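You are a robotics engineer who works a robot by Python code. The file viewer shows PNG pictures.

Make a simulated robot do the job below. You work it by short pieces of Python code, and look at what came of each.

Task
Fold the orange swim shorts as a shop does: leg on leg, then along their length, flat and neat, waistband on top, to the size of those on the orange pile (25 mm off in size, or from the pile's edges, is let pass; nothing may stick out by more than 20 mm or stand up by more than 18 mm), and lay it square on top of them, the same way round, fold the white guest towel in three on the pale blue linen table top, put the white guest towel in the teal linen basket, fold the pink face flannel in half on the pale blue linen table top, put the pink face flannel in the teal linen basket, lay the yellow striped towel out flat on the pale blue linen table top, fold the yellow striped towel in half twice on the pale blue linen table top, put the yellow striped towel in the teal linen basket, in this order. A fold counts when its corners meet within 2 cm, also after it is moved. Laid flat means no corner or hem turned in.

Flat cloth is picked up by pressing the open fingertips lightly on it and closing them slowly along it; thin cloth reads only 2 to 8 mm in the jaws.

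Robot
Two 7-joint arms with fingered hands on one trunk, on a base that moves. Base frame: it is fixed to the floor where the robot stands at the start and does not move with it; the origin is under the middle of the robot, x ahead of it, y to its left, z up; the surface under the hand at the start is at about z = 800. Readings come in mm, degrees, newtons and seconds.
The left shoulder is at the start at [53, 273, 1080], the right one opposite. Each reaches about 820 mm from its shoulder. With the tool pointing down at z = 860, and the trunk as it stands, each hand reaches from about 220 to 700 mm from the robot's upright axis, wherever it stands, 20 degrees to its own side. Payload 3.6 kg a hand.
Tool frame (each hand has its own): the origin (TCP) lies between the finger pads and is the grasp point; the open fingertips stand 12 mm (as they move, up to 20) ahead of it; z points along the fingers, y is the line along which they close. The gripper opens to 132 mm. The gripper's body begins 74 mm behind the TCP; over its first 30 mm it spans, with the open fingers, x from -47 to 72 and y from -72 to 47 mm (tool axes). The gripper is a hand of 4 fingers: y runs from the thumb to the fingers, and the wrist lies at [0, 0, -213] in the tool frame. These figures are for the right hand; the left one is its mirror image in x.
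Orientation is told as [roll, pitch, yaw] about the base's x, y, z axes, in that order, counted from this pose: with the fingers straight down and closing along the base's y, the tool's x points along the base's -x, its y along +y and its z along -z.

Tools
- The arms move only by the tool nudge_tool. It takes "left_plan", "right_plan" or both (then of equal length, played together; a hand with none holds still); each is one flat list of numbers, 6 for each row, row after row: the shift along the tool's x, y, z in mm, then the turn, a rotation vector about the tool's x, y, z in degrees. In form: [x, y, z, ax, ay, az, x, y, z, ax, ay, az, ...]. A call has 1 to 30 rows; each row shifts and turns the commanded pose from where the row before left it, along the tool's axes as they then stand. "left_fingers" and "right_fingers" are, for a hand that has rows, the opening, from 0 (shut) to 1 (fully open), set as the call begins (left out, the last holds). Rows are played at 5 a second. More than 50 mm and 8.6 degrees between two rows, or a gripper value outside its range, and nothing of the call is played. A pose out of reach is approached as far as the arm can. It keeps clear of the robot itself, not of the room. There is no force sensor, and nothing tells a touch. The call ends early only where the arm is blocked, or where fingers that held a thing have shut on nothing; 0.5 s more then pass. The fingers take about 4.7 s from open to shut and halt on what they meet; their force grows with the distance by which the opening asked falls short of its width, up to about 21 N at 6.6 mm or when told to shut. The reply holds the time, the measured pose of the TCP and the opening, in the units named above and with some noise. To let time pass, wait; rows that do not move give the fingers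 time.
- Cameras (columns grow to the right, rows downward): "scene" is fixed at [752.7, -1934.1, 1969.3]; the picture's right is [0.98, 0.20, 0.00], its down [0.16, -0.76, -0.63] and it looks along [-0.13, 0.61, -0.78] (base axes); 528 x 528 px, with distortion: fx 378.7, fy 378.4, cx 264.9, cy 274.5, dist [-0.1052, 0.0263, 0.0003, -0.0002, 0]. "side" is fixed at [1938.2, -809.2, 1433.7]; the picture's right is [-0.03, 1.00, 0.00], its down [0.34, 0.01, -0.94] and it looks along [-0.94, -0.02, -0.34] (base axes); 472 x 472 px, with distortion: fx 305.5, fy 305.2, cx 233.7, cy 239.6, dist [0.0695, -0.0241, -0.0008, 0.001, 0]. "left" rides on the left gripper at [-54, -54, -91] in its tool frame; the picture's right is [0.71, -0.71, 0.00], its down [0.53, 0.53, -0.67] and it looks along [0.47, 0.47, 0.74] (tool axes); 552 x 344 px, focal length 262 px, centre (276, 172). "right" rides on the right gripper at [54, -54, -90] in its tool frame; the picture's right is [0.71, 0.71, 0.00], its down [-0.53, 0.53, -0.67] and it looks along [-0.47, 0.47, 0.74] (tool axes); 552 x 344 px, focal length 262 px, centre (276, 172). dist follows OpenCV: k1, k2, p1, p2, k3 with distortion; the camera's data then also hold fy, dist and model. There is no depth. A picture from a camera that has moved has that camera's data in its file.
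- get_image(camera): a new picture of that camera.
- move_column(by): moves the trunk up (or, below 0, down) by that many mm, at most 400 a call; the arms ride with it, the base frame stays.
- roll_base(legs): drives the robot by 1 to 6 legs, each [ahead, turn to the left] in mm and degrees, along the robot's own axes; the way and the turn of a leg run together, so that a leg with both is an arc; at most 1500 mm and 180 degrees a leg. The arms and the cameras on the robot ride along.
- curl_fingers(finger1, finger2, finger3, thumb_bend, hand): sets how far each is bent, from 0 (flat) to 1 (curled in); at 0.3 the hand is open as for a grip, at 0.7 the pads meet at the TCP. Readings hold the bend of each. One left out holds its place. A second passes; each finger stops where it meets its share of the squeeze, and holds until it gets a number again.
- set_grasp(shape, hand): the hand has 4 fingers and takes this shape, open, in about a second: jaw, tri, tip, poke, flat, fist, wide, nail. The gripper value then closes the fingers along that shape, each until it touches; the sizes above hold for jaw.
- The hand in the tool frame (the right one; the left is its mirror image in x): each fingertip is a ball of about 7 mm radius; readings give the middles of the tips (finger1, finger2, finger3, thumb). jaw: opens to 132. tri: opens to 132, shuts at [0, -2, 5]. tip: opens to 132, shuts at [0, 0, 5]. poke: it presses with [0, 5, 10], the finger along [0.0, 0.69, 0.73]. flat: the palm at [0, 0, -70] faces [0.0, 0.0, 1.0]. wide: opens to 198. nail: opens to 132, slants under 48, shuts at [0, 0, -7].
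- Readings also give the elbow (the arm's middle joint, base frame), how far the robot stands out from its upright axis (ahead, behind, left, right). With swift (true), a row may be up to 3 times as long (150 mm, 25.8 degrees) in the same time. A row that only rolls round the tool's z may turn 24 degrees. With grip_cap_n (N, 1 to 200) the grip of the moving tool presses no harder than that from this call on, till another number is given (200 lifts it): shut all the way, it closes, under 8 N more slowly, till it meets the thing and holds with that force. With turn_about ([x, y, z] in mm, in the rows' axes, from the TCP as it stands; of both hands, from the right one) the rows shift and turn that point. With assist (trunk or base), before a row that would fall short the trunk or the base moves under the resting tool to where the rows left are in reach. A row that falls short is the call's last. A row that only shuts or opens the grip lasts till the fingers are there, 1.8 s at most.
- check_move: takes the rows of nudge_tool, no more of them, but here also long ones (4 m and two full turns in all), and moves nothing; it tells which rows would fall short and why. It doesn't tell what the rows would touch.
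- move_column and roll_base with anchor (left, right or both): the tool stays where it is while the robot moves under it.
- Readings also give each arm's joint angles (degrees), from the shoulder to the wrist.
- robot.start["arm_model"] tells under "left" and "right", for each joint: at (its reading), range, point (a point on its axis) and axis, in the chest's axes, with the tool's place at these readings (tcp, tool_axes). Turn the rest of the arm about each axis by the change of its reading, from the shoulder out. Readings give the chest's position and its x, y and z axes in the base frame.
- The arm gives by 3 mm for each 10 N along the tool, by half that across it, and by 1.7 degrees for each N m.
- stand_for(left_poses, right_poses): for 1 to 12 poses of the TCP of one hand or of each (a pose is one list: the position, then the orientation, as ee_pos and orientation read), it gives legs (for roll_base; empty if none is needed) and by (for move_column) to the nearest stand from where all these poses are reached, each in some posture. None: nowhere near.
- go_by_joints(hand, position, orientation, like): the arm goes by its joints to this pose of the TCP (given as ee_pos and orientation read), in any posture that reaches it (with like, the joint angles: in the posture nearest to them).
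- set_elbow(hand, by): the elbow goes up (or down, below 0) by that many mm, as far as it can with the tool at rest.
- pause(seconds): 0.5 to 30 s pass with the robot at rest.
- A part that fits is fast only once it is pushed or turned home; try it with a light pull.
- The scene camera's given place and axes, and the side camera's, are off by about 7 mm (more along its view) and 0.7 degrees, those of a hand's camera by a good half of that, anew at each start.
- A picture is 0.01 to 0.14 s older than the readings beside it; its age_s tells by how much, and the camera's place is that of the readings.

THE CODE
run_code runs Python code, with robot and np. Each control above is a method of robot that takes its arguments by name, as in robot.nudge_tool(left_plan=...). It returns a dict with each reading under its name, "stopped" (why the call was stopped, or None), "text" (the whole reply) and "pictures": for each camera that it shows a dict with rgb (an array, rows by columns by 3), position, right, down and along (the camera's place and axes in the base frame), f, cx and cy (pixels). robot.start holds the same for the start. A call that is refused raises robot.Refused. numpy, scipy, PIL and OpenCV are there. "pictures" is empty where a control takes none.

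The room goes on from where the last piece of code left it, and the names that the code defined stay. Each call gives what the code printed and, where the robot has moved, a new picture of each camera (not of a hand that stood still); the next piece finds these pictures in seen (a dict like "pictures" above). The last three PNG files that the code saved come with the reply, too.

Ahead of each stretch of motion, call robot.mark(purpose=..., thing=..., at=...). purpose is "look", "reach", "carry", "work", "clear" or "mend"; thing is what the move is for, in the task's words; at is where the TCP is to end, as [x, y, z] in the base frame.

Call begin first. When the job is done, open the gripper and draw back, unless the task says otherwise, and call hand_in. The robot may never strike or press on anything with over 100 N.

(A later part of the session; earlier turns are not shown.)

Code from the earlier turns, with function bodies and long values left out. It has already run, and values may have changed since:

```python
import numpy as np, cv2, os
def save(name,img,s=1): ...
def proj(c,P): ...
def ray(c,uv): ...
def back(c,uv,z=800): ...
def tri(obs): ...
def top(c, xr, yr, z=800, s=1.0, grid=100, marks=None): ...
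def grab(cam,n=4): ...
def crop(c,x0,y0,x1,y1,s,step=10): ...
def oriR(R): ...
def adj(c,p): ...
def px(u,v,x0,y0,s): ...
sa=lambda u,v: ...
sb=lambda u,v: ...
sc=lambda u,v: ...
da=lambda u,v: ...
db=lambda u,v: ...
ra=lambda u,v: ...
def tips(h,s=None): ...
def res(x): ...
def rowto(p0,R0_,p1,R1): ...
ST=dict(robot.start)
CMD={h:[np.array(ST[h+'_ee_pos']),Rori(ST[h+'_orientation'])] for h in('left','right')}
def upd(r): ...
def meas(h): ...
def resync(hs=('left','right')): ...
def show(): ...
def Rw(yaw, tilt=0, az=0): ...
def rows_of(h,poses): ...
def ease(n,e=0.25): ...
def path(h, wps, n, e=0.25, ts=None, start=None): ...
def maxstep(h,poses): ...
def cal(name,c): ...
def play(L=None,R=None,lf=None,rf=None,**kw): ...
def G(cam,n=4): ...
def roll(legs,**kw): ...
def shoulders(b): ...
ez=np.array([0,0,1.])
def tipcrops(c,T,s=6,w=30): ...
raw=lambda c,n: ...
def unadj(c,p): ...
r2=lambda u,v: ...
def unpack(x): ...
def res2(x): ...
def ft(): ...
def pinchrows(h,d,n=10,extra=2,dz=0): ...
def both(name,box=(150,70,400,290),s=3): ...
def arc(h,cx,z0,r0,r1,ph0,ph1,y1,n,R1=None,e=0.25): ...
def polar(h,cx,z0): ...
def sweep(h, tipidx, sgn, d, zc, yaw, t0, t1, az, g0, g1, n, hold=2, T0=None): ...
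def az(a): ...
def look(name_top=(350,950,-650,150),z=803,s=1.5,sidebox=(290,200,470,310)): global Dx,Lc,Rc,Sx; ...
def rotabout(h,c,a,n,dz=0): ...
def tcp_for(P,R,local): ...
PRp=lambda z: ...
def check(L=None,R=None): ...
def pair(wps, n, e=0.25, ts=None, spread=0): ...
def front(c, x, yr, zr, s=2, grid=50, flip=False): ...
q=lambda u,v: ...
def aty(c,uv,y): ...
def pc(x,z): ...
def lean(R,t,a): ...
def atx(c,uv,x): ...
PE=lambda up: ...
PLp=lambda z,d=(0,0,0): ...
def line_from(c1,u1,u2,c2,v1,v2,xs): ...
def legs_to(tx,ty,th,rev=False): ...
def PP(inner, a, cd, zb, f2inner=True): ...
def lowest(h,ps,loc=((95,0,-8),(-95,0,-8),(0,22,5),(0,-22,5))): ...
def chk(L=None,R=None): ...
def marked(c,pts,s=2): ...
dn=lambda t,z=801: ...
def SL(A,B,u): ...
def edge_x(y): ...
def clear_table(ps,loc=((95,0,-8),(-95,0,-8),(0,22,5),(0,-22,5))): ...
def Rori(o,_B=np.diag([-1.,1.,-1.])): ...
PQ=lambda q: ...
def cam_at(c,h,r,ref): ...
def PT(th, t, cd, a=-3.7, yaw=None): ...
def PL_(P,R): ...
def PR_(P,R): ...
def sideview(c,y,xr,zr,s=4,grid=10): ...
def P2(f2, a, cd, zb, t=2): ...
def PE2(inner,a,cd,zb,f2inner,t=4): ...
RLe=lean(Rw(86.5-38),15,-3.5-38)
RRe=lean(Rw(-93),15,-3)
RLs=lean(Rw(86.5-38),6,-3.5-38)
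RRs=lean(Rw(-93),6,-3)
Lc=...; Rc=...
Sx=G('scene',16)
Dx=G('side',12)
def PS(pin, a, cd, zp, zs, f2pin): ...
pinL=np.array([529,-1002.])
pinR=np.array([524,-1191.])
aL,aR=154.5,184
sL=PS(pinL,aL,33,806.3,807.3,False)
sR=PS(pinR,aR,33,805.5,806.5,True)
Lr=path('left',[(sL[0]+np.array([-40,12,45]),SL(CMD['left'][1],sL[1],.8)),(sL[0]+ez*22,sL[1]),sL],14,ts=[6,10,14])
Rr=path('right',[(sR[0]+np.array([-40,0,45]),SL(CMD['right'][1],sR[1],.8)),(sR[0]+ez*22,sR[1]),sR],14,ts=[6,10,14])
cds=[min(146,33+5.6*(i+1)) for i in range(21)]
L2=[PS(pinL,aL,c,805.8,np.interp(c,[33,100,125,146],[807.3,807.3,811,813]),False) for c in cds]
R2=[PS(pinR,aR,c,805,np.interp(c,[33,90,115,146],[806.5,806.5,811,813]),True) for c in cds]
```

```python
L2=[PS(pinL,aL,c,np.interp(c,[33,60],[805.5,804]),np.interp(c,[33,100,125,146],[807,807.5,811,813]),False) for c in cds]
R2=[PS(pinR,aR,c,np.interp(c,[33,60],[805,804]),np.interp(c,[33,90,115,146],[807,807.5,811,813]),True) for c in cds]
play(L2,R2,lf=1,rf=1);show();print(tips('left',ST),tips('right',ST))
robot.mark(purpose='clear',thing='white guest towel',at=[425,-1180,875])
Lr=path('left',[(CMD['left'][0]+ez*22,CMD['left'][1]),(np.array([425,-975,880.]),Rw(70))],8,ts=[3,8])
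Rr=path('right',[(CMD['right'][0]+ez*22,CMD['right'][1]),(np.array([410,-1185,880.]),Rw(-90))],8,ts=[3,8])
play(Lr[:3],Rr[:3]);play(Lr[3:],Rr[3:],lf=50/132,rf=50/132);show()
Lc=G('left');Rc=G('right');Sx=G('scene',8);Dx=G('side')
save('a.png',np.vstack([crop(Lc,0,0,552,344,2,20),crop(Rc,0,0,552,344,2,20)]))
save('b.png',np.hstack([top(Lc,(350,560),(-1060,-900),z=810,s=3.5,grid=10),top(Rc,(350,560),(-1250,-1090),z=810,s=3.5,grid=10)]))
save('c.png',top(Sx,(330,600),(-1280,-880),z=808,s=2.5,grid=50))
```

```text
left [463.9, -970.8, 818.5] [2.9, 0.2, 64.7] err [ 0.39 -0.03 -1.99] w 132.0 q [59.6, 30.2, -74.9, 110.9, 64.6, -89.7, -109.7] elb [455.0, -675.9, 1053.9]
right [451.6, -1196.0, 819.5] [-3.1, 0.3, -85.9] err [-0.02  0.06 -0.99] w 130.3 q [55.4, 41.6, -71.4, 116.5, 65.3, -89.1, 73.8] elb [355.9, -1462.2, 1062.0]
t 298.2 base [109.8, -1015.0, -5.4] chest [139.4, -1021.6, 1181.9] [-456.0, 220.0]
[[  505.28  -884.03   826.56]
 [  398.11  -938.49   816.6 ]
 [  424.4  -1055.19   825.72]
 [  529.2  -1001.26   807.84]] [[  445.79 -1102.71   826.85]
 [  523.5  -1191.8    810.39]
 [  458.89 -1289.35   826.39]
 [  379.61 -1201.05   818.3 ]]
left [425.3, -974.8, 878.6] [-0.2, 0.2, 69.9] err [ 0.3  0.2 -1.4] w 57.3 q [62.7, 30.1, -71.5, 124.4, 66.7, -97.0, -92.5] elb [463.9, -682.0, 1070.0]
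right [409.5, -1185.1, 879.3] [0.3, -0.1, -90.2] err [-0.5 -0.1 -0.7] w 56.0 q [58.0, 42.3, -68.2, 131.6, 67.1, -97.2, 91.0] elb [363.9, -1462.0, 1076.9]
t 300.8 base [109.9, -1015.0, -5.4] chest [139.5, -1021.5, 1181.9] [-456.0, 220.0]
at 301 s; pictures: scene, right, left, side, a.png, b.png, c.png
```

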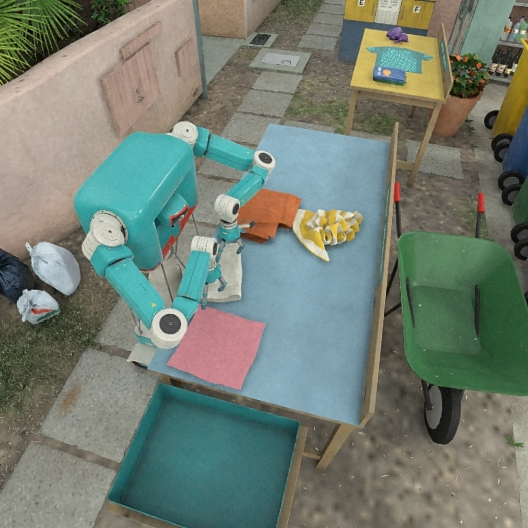

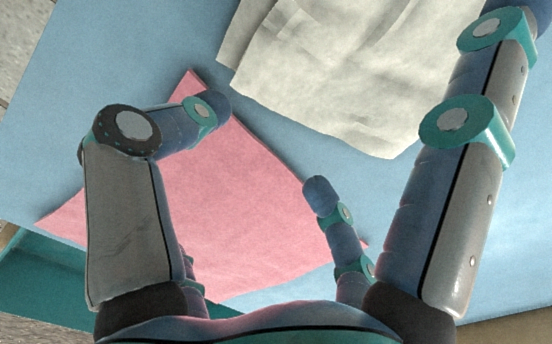

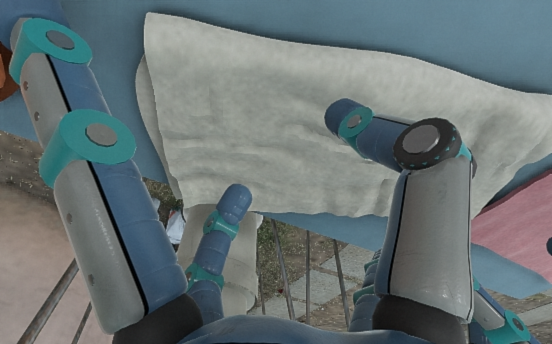

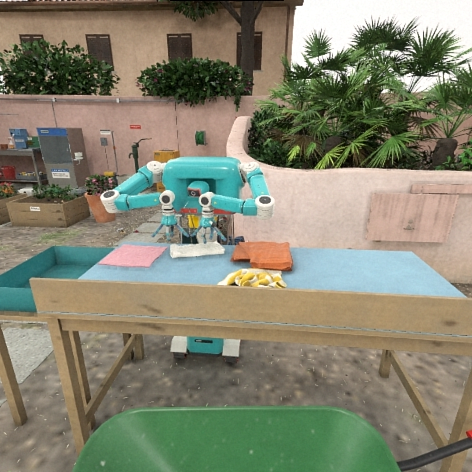

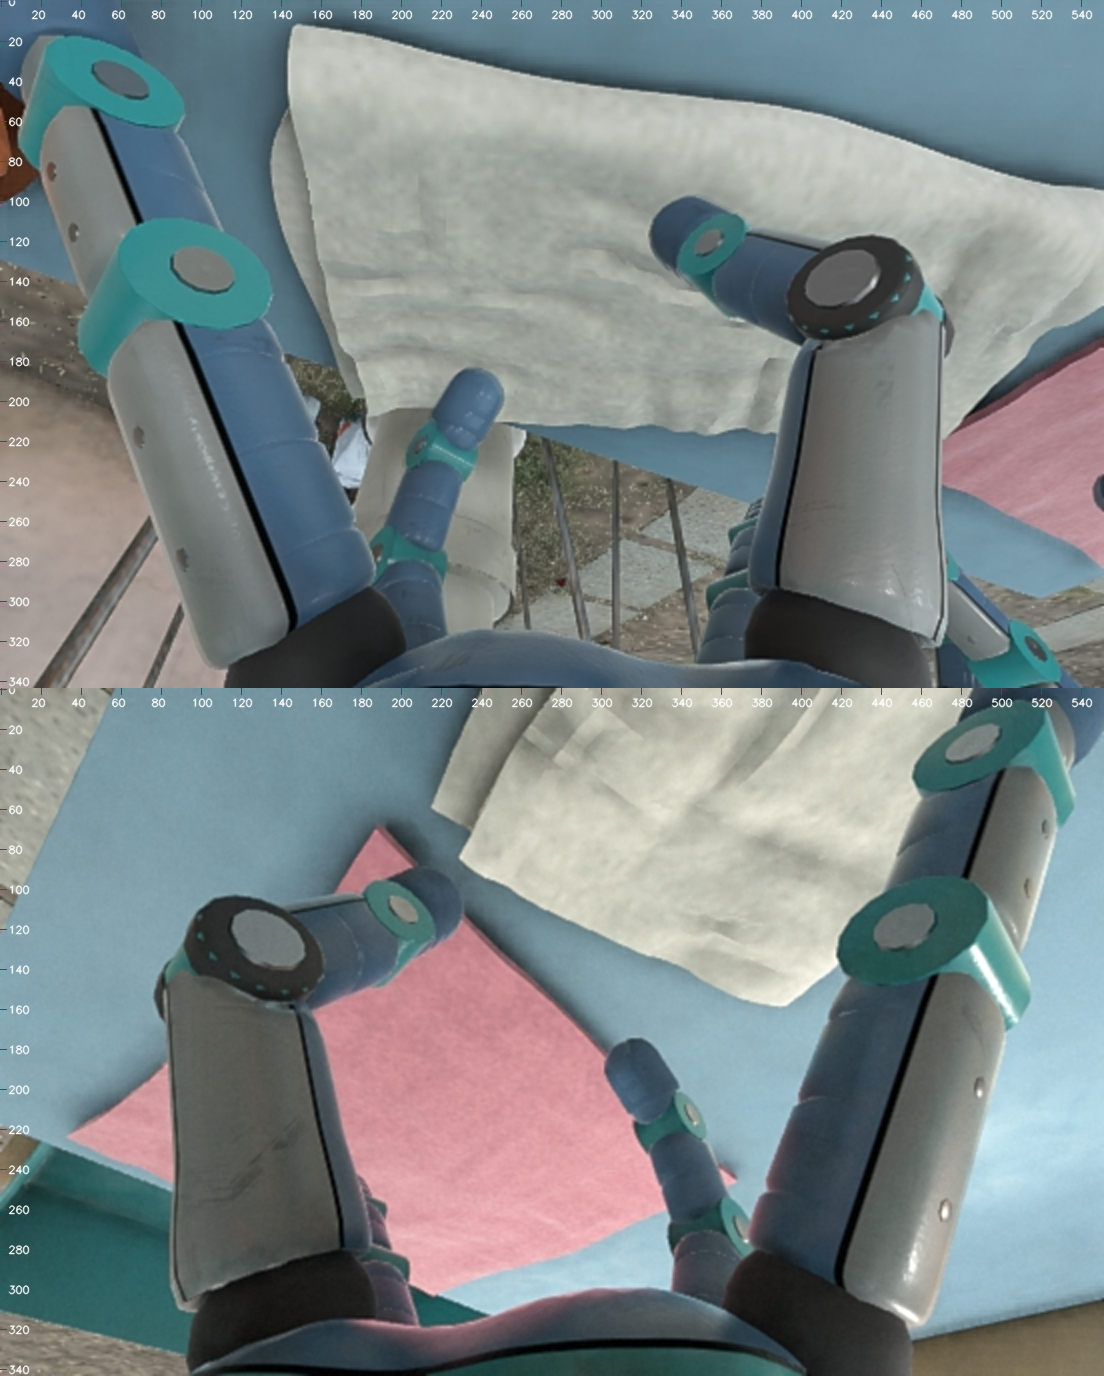

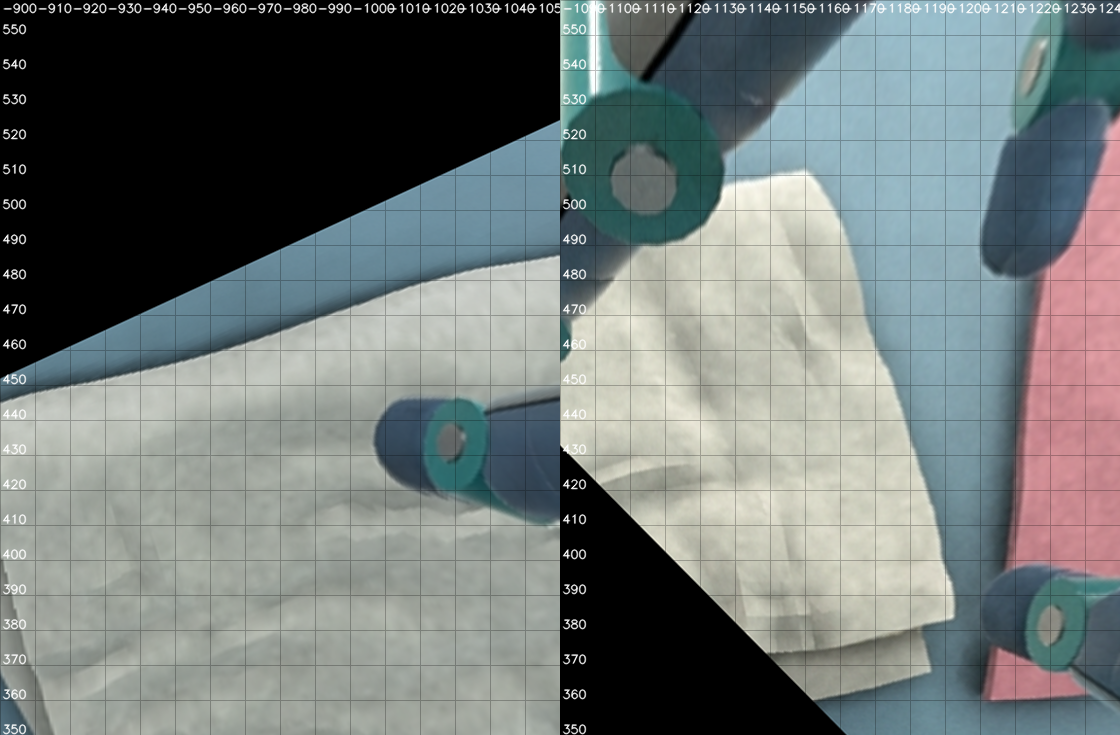

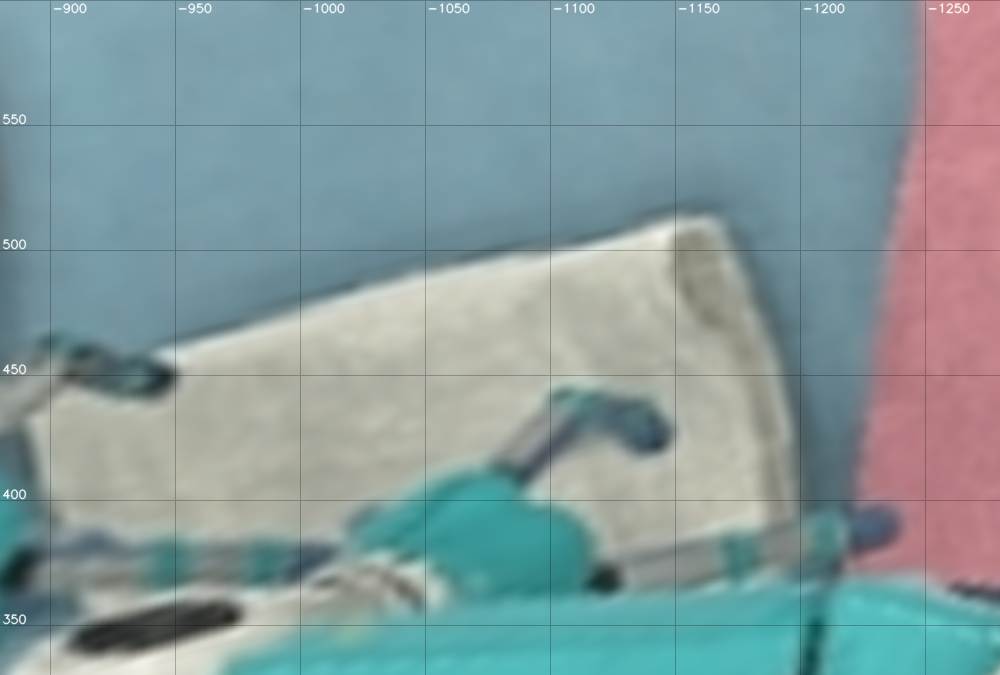

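```python
save('a.png',top(Lc,(270,520),(-1130,-860),z=810,s=4,grid=10))
save('b.png',crop(Lc,120,130,280,240,7,10));save('c.png',crop(Dx,160,232,235,265,14,5))
for z in(805,810,815,820):print(z,back(Lc,[(184,206),(146,12),(262,211),(380,216)],z).round(0).tolist())
print(back(Lc,[(170,186),(270,216),(370,248)],797))
```

```text
805 [[290.0, -941.0, 805.0], [440.0, -890.0, 805.0], [313.0, -1011.0, 805.0], [354.0, -1120.0, 805.0]]
810 [[296.0, -941.0, 810.0], [442.0, -891.0, 810.0], [319.0, -1009.0, 810.0], [358.0, -1114.0, 810.0]]
815 [[303.0, -941.0, 815.0], [444.0, -893.0, 815.0], [325.0, -1006.0, 815.0], [363.0, -1108.0, 815.0]]
820 [[309.0, -941.0, 820.0], [446.0, -895.0, 820.0], [330.0, -1004.0, 820.0], [367.0, -1103.0, 820.0]]
[[  302.32  -923.95   797.  ]
 [  300.26 -1024.83   797.  ]
 [  294.14 -1157.44   797.  ]]
at 301 s; pictures: a.png, b.png, c.png
```

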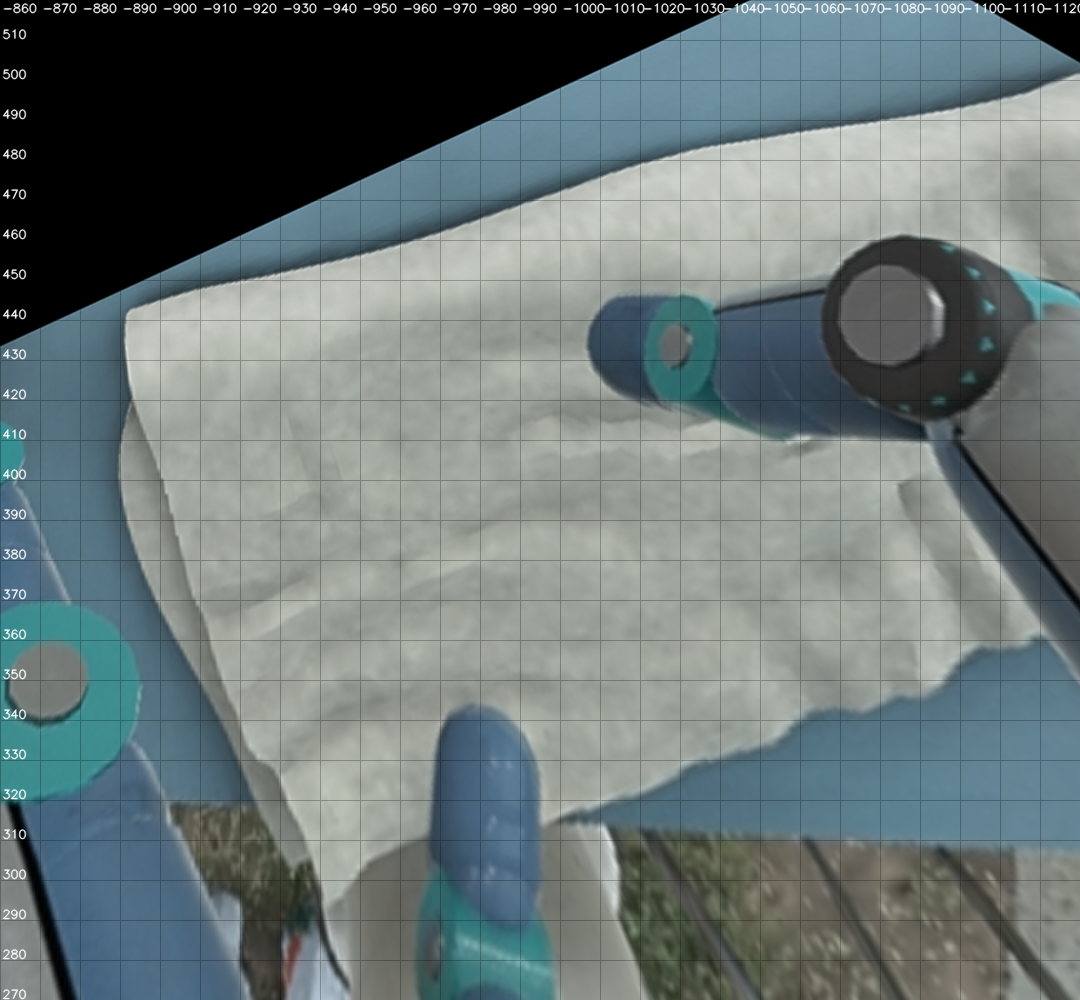

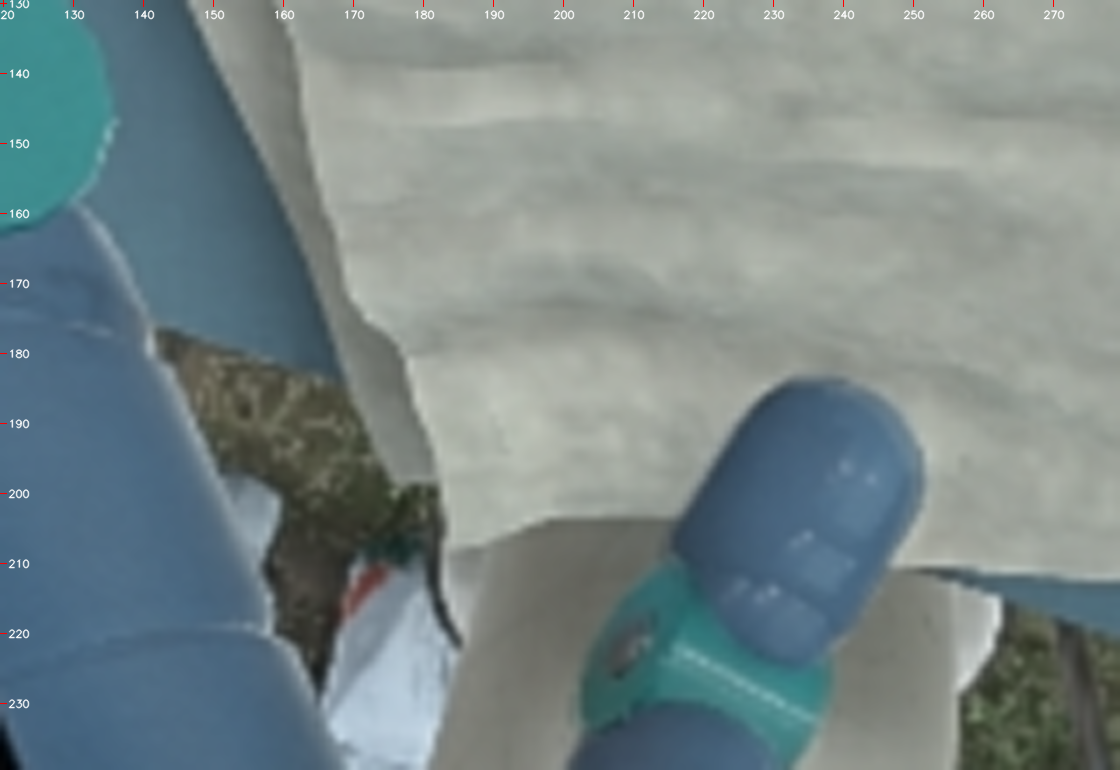

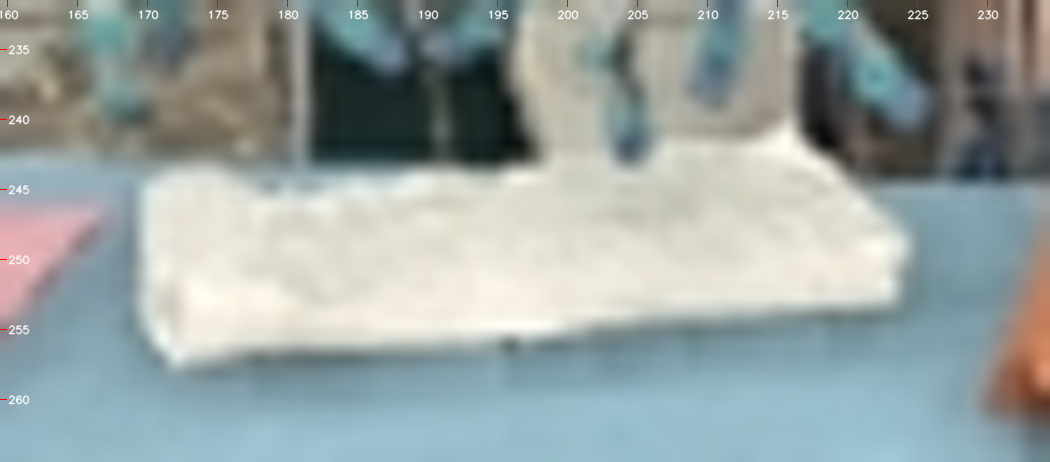

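```python
robot.mark(purpose='reach',thing='white guest towel',at=[372,-1152,818])
r=roll([[-160,1.5]]);show();print({k:v for k,v in ST.items() if 'allow' in k})
Sx=G('scene',8);Dx=G('side');Lc=G('left');Rc=G('right')
save('c.png',top(Sx,(270,560),(-1260,-840),z=810,s=2.5,grid=50));save('a.png',np.vstack([crop(Lc,0,0,552,344,2,20),crop(Rc,0,0,552,344,2,20)]))
save('b.png',top(Rc,(270,560),(-1260,-960),z=812,s=3,grid=20))
```

```text
left [260.0, -954.6, 878.5] [-0.1, 0.0, 71.3] err [0. 0. 0.] w 50.0 q [62.6, 30.3, -71.2, 119.9, 67.5, -95.4, -96.8] elb [293.2, -660.0, 1070.0]
right [249.6, -1165.2, 879.6] [0.2, -0.2, -88.7] err [0. 0. 0.] w 49.5 q [58.0, 42.3, -68.0, 127.1, 68.0, -95.5, 86.8] elb [212.9, -1443.0, 1077.0]
t 303.0 base [-51.1, -994.0, -4.0] chest [-47.4, -1006.1, 1184.0] [-457.0, 219.0]
{"left joints allow a turn about the tool's z of": [80.0, -280.0], "right joints allow a turn about the tool's z of": [90.0, -270.0]}
at 303 s; pictures: scene, right, left, side, c.png, a.png, b.png
```

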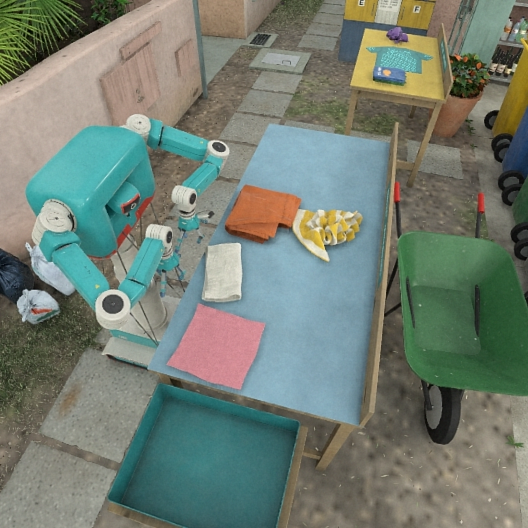

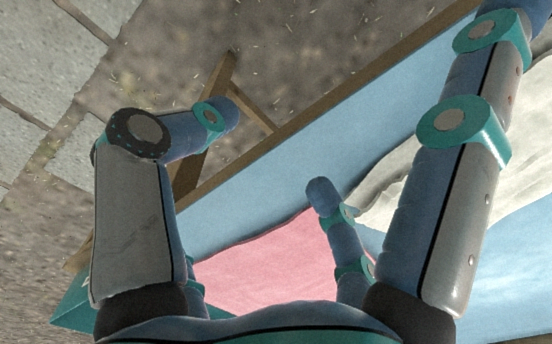

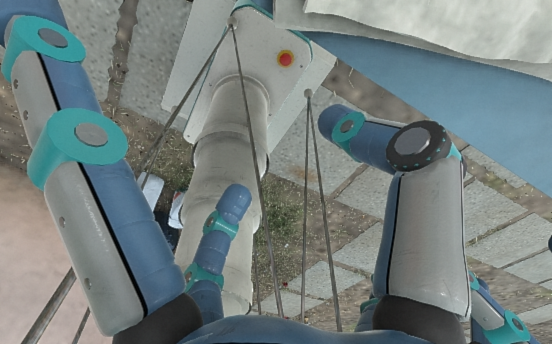

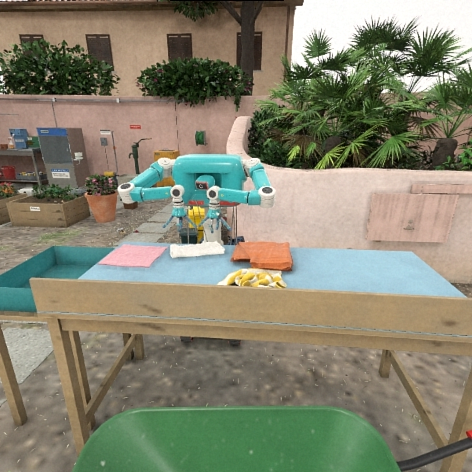

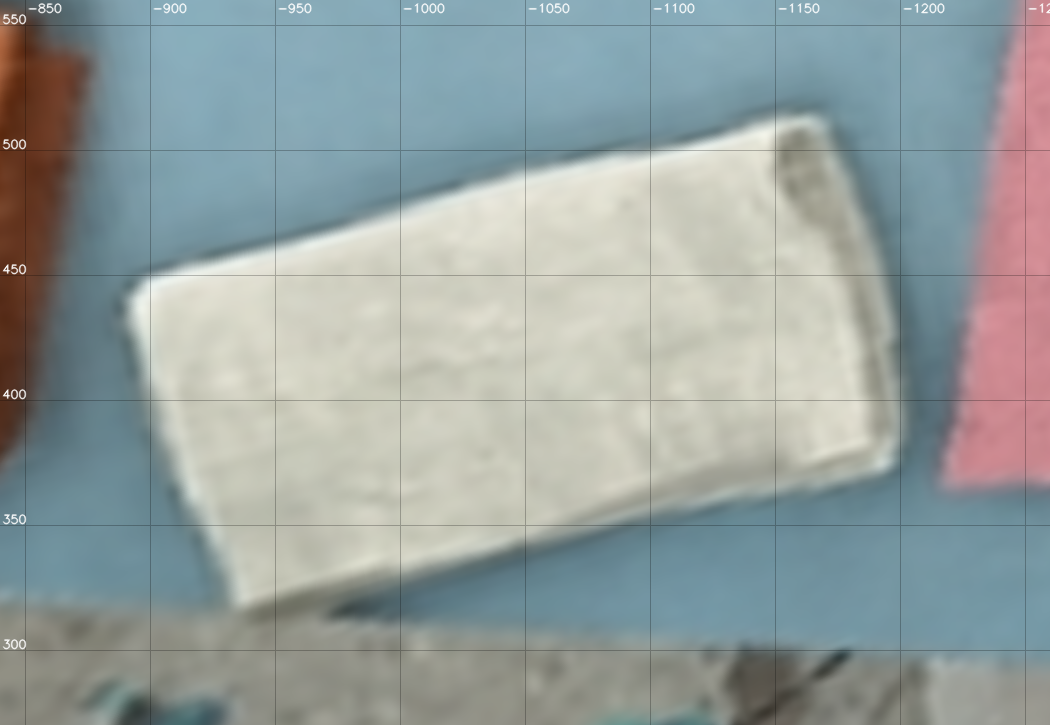

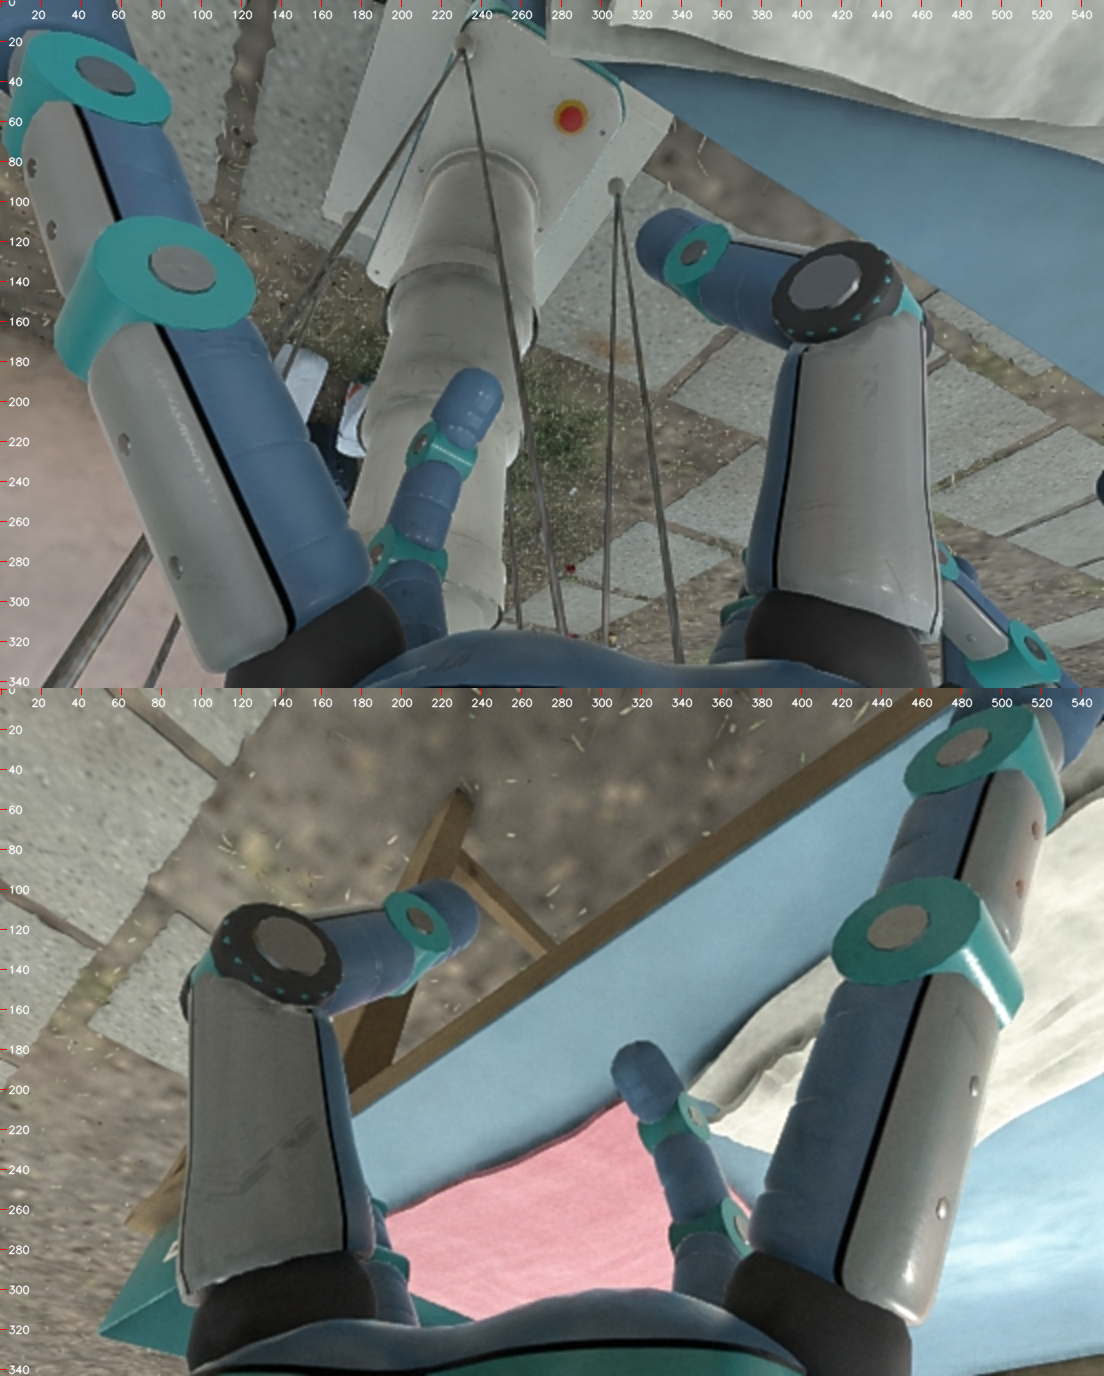

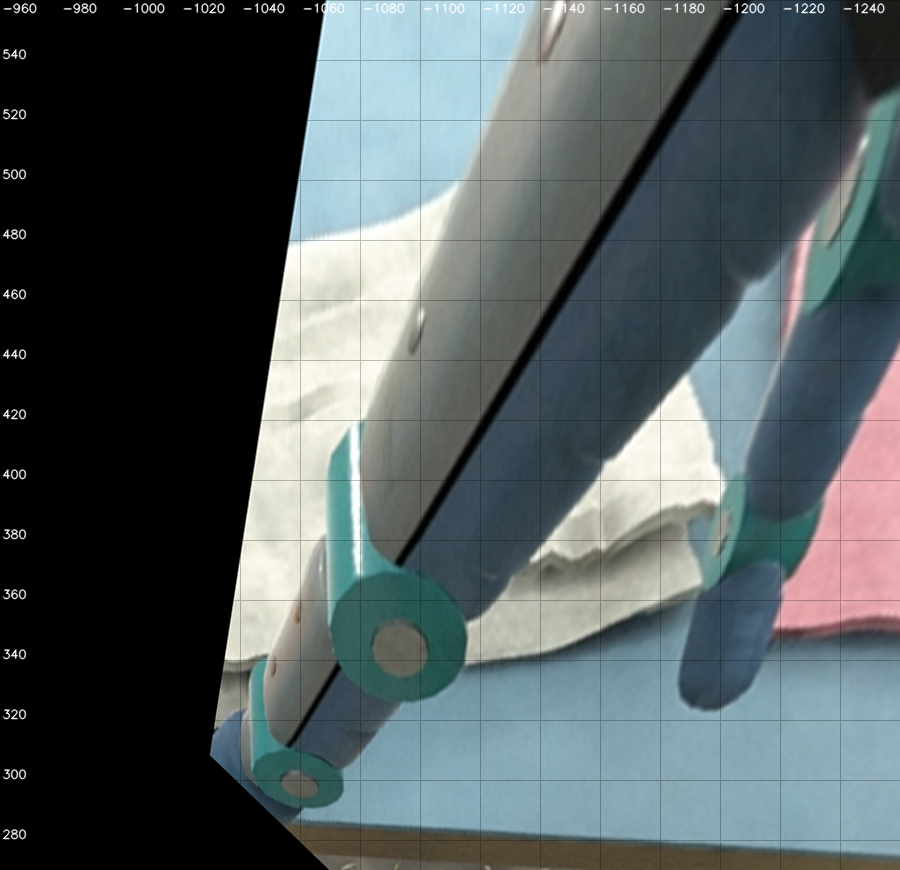

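```python
save('a.png',crop(Lc,250,0,400,70,7,10))
for z in(808,812,816,820):print(z,back(Lc,[(304,12),(275,28)],z).round(0).tolist())
print(Lc['position'],back(Lc,[(330,45),(440,117)],797))
print(back(Rc,[(250,151),(400,55)],797))
```

```text
808 [[311.0, -945.0, 808.0], [298.0, -934.0, 808.0]]
812 [[312.0, -944.0, 812.0], [298.0, -934.0, 812.0]]
816 [[312.0, -943.0, 816.0], [299.0, -934.0, 816.0]]
820 [[313.0, -943.0, 820.0], [300.0, -933.0, 820.0]]
[ 330.79 -917.68  967.22] [[  301.67  -969.63   797.  ]
 [  295.89 -1070.52   797.  ]]
[[  275.35 -1220.97   797.  ]
 [  289.21 -1095.91   797.  ]]
at 303 s; pictures: a.png
```

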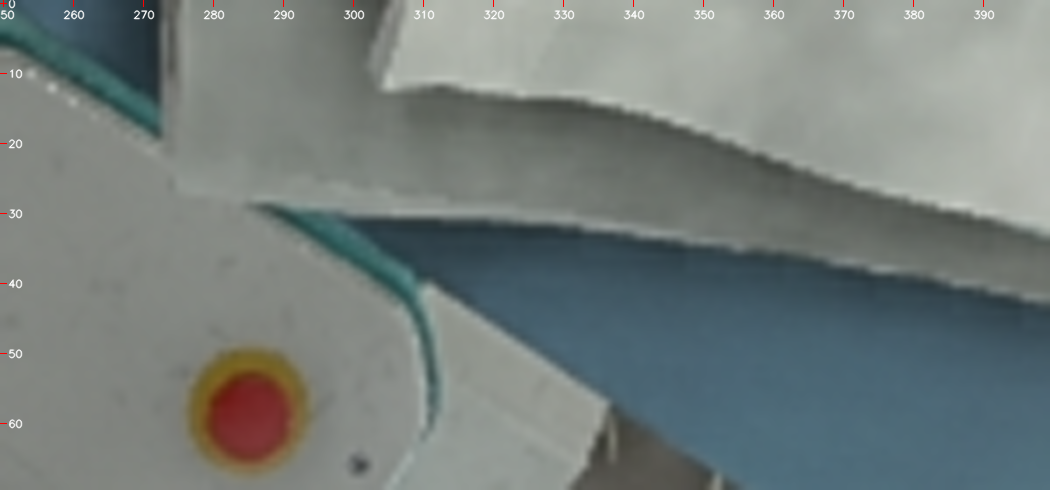

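```python
def PI(h,inner,a,t,cd,zb,f2inner):
    # inner fingertip (bottom zb) at 'inner'; the other cd behind it; fingers lean t toward azimuth a (outer -> inner)
    R=lean(Rw(a-90 if f2inner else a+90),t,a);return (tcp_for([inner[0],inner[1],zb+7],R,[0,cd/2 if f2inner else -cd/2,5]),R)
robot.mark(purpose='work',thing='white guest towel',at=[288,-935,825])
PLw=lambda p,zb,t=8,a=-21:PI('left',p,a,t,54,zb,False)
PRw=lambda p,zb,t=10,a=49:PI('right',p,a,t,54,zb,True)
iL=np.array([342.4,-971.4]);iR=np.array([392.6,-1142.2])
Lr=path('left',[PLw([325,-953],838),PLw([322,-951],813),PLw([311,-941],812.5),PLw([318,-950],838),PLw(iL,838,10)],20,ts=[6,10,14,17,20],e=0.1)
Rr=path('right',[PRw(iR,842)],20)
if check(Lr,Rr):
    play(Lr,Rr,lf=40/132,rf=40/132);show()
    Sx=G('scene',8);Lc=G('left');Rc=G('right')
    save('a.png',np.vstack([crop(Lc,0,0,552,344,2,20),crop(Rc,0,0,552,344,2,20)]))
    save('b.png',np.hstack([top(Lc,(270,450),(-1040,-880),z=810,s=3.5,grid=10,marks=tips('left',ST)),top(Rc,(270,450),(-1240,-1080),z=810,s=3.5,grid=10,marks=tips('right',ST))]))
```

```text
left n 20 max step 13.3 1.4
right n 20 max step 7.5 2.8
every row is in reach
left [318.4, -962.0, 845.5] [-10.1, -0.1, 69.2] err [ 1.63 -0.44  0.26] w 40.1 q [61.8, 31.5, -75.3, 114.0, 55.3, -86.8, -103.9] elb [289.9, -652.9, 1066.1]
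right [376.6, -1163.0, 848.7] [10.1, -0.1, -41.0] err [ 2.01 -0.08 -0.54] w 39.0 q [61.9, 42.6, -71.1, 104.5, 67.0, -75.5, 20.4] elb [222.0, -1440.1, 1092.9]
t 307.9 base [-51.1, -994.0, -4.0] chest [-46.6, -1006.1, 1183.7] [-457.0, 219.0]
at 308 s; pictures: scene, right, left, side, a.png, b.png
```

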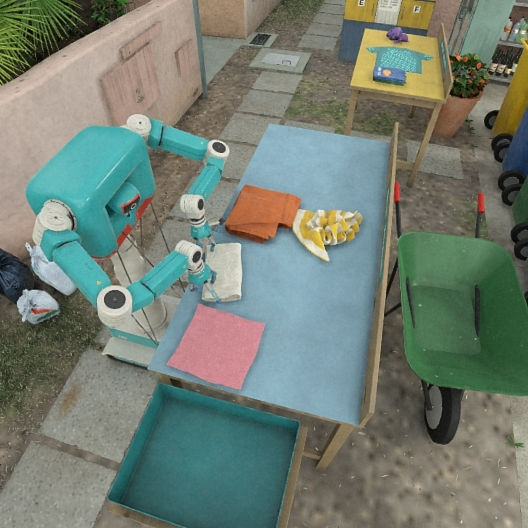

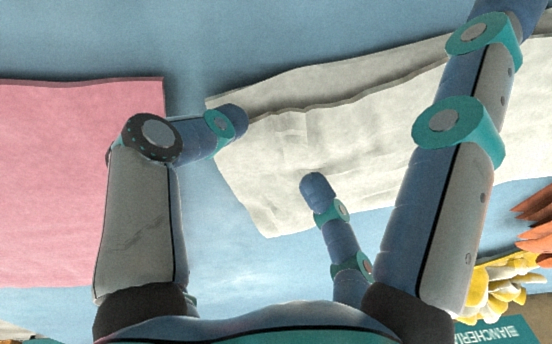

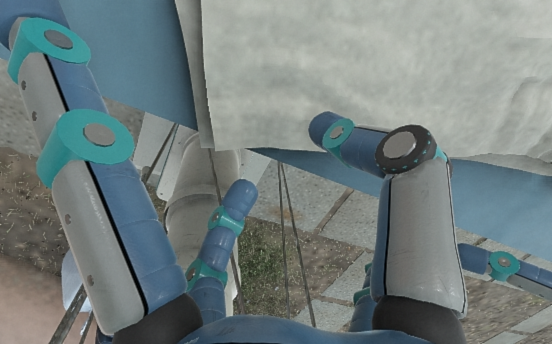

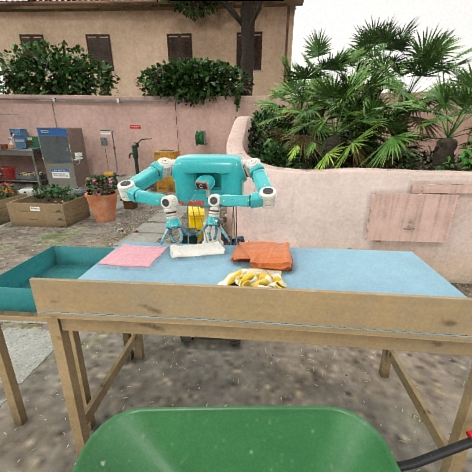

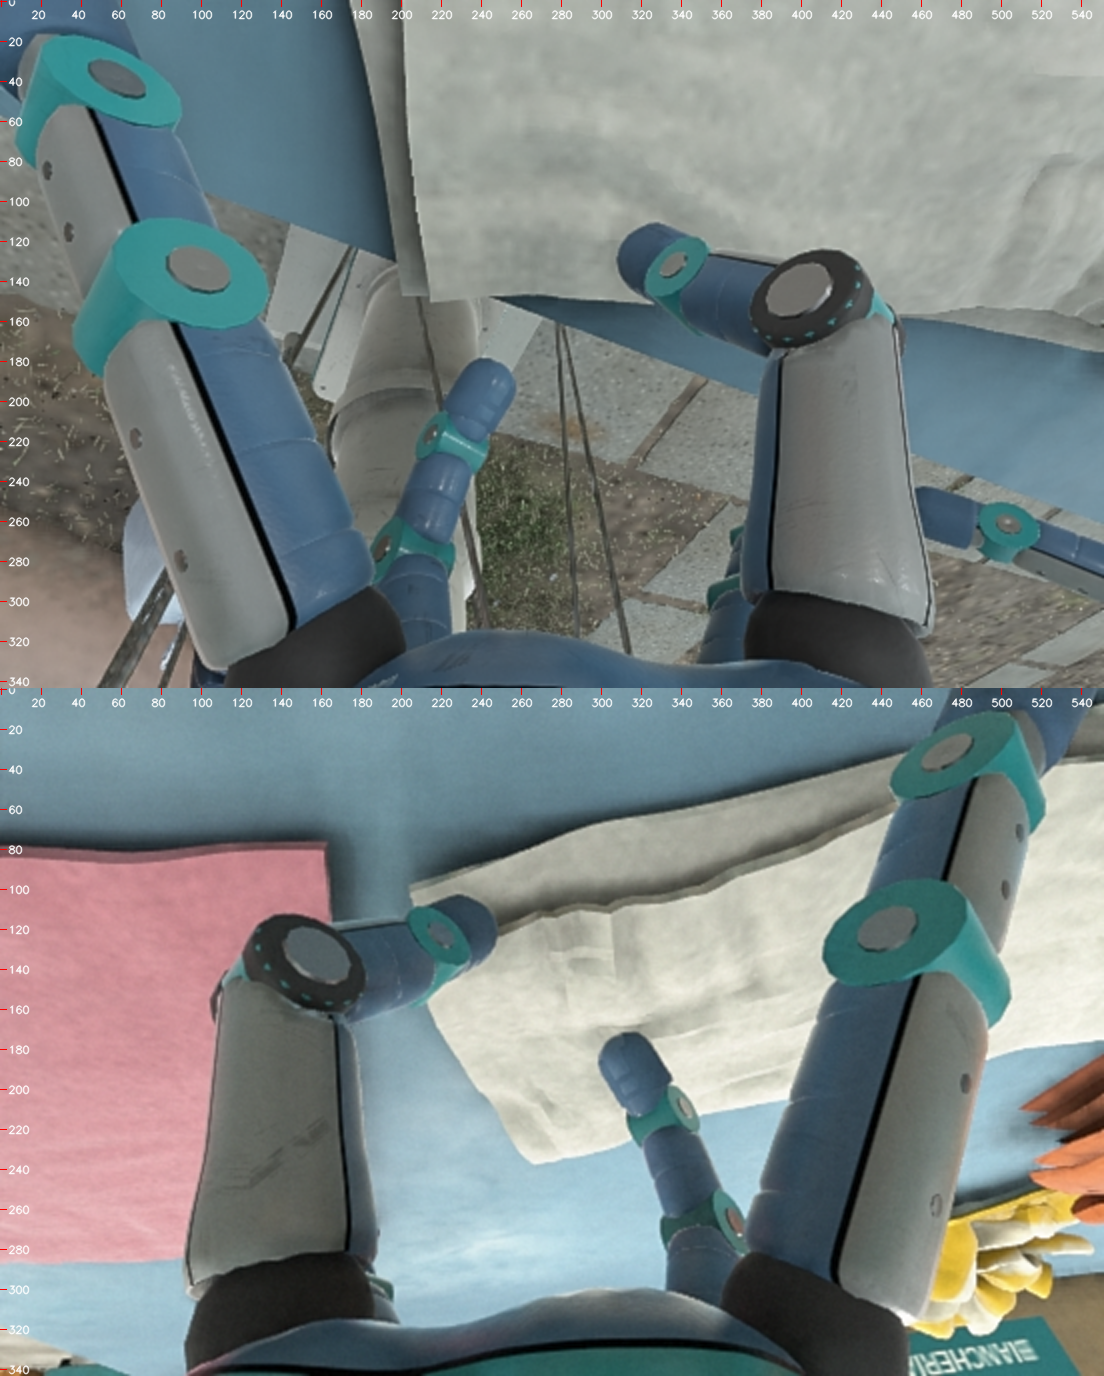

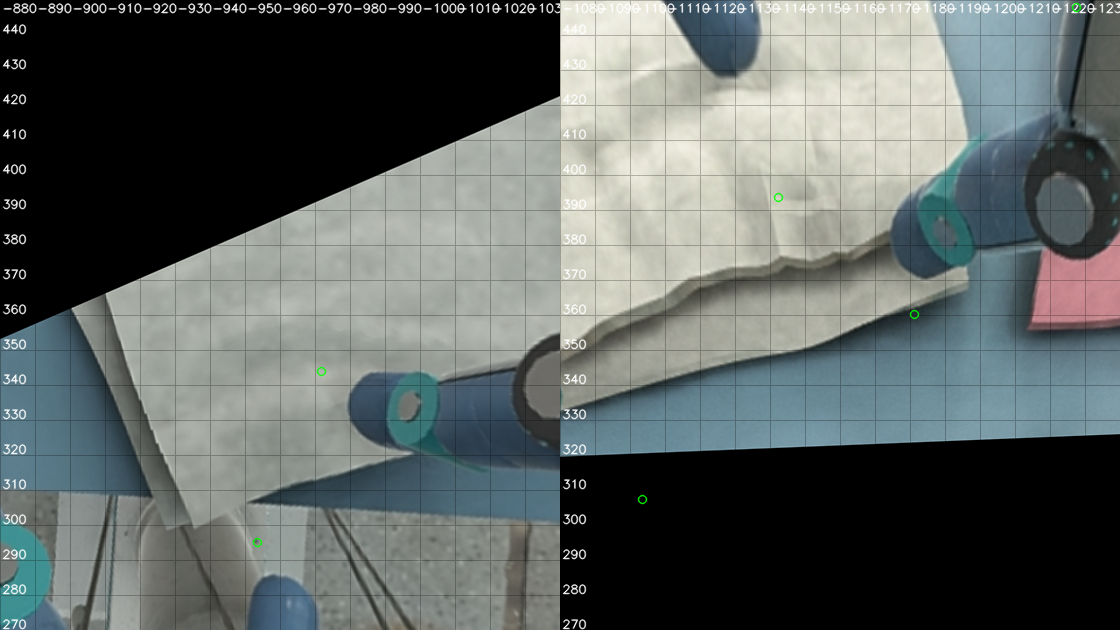

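```python
import inspect
show()
```

```text
left [318.4, -962.0, 845.5] [-10.1, -0.1, 69.2] err [ 1.63 -0.44  0.26] w 40.1 q [61.8, 31.5, -75.3, 114.0, 55.3, -86.8, -103.9] elb [289.9, -652.9, 1066.1]
right [376.6, -1163.0, 848.7] [10.1, -0.1, -41.0] err [ 2.01 -0.08 -0.54] w 39.0 q [61.9, 42.6, -71.1, 104.5, 67.0, -75.5, 20.4] elb [222.0, -1440.1, 1092.9]
t 307.9 base [-51.1, -994.0, -4.0] chest [-46.6, -1006.1, 1183.7] [-457.0, 219.0]
at 308 s; pictures: none, as the robot has not moved
```

```python
Lc=G('left');Rc=G('right');Sx=G('scene');Dx=G('side')
save('a.png',np.vstack([crop(Lc,0,0,552,344,2,20),crop(Rc,0,0,552,344,2,20)]))
save('b.png',np.hstack([cv2.resize(Sx['rgb'],None,fx=1.7,fy=1.7,interpolation=cv2.INTER_CUBIC)[:800,:],cv2.resize(Dx['rgb'],None,fx=1.7,fy=1.7,interpolation=cv2.INTER_CUBIC)[:800,:]]))
save('c.png',top(Sx,(150,1050),(-2000,-500),z=800,s=1.0))
```

```text
at 308 s; pictures: a.png, b.png, c.png
```

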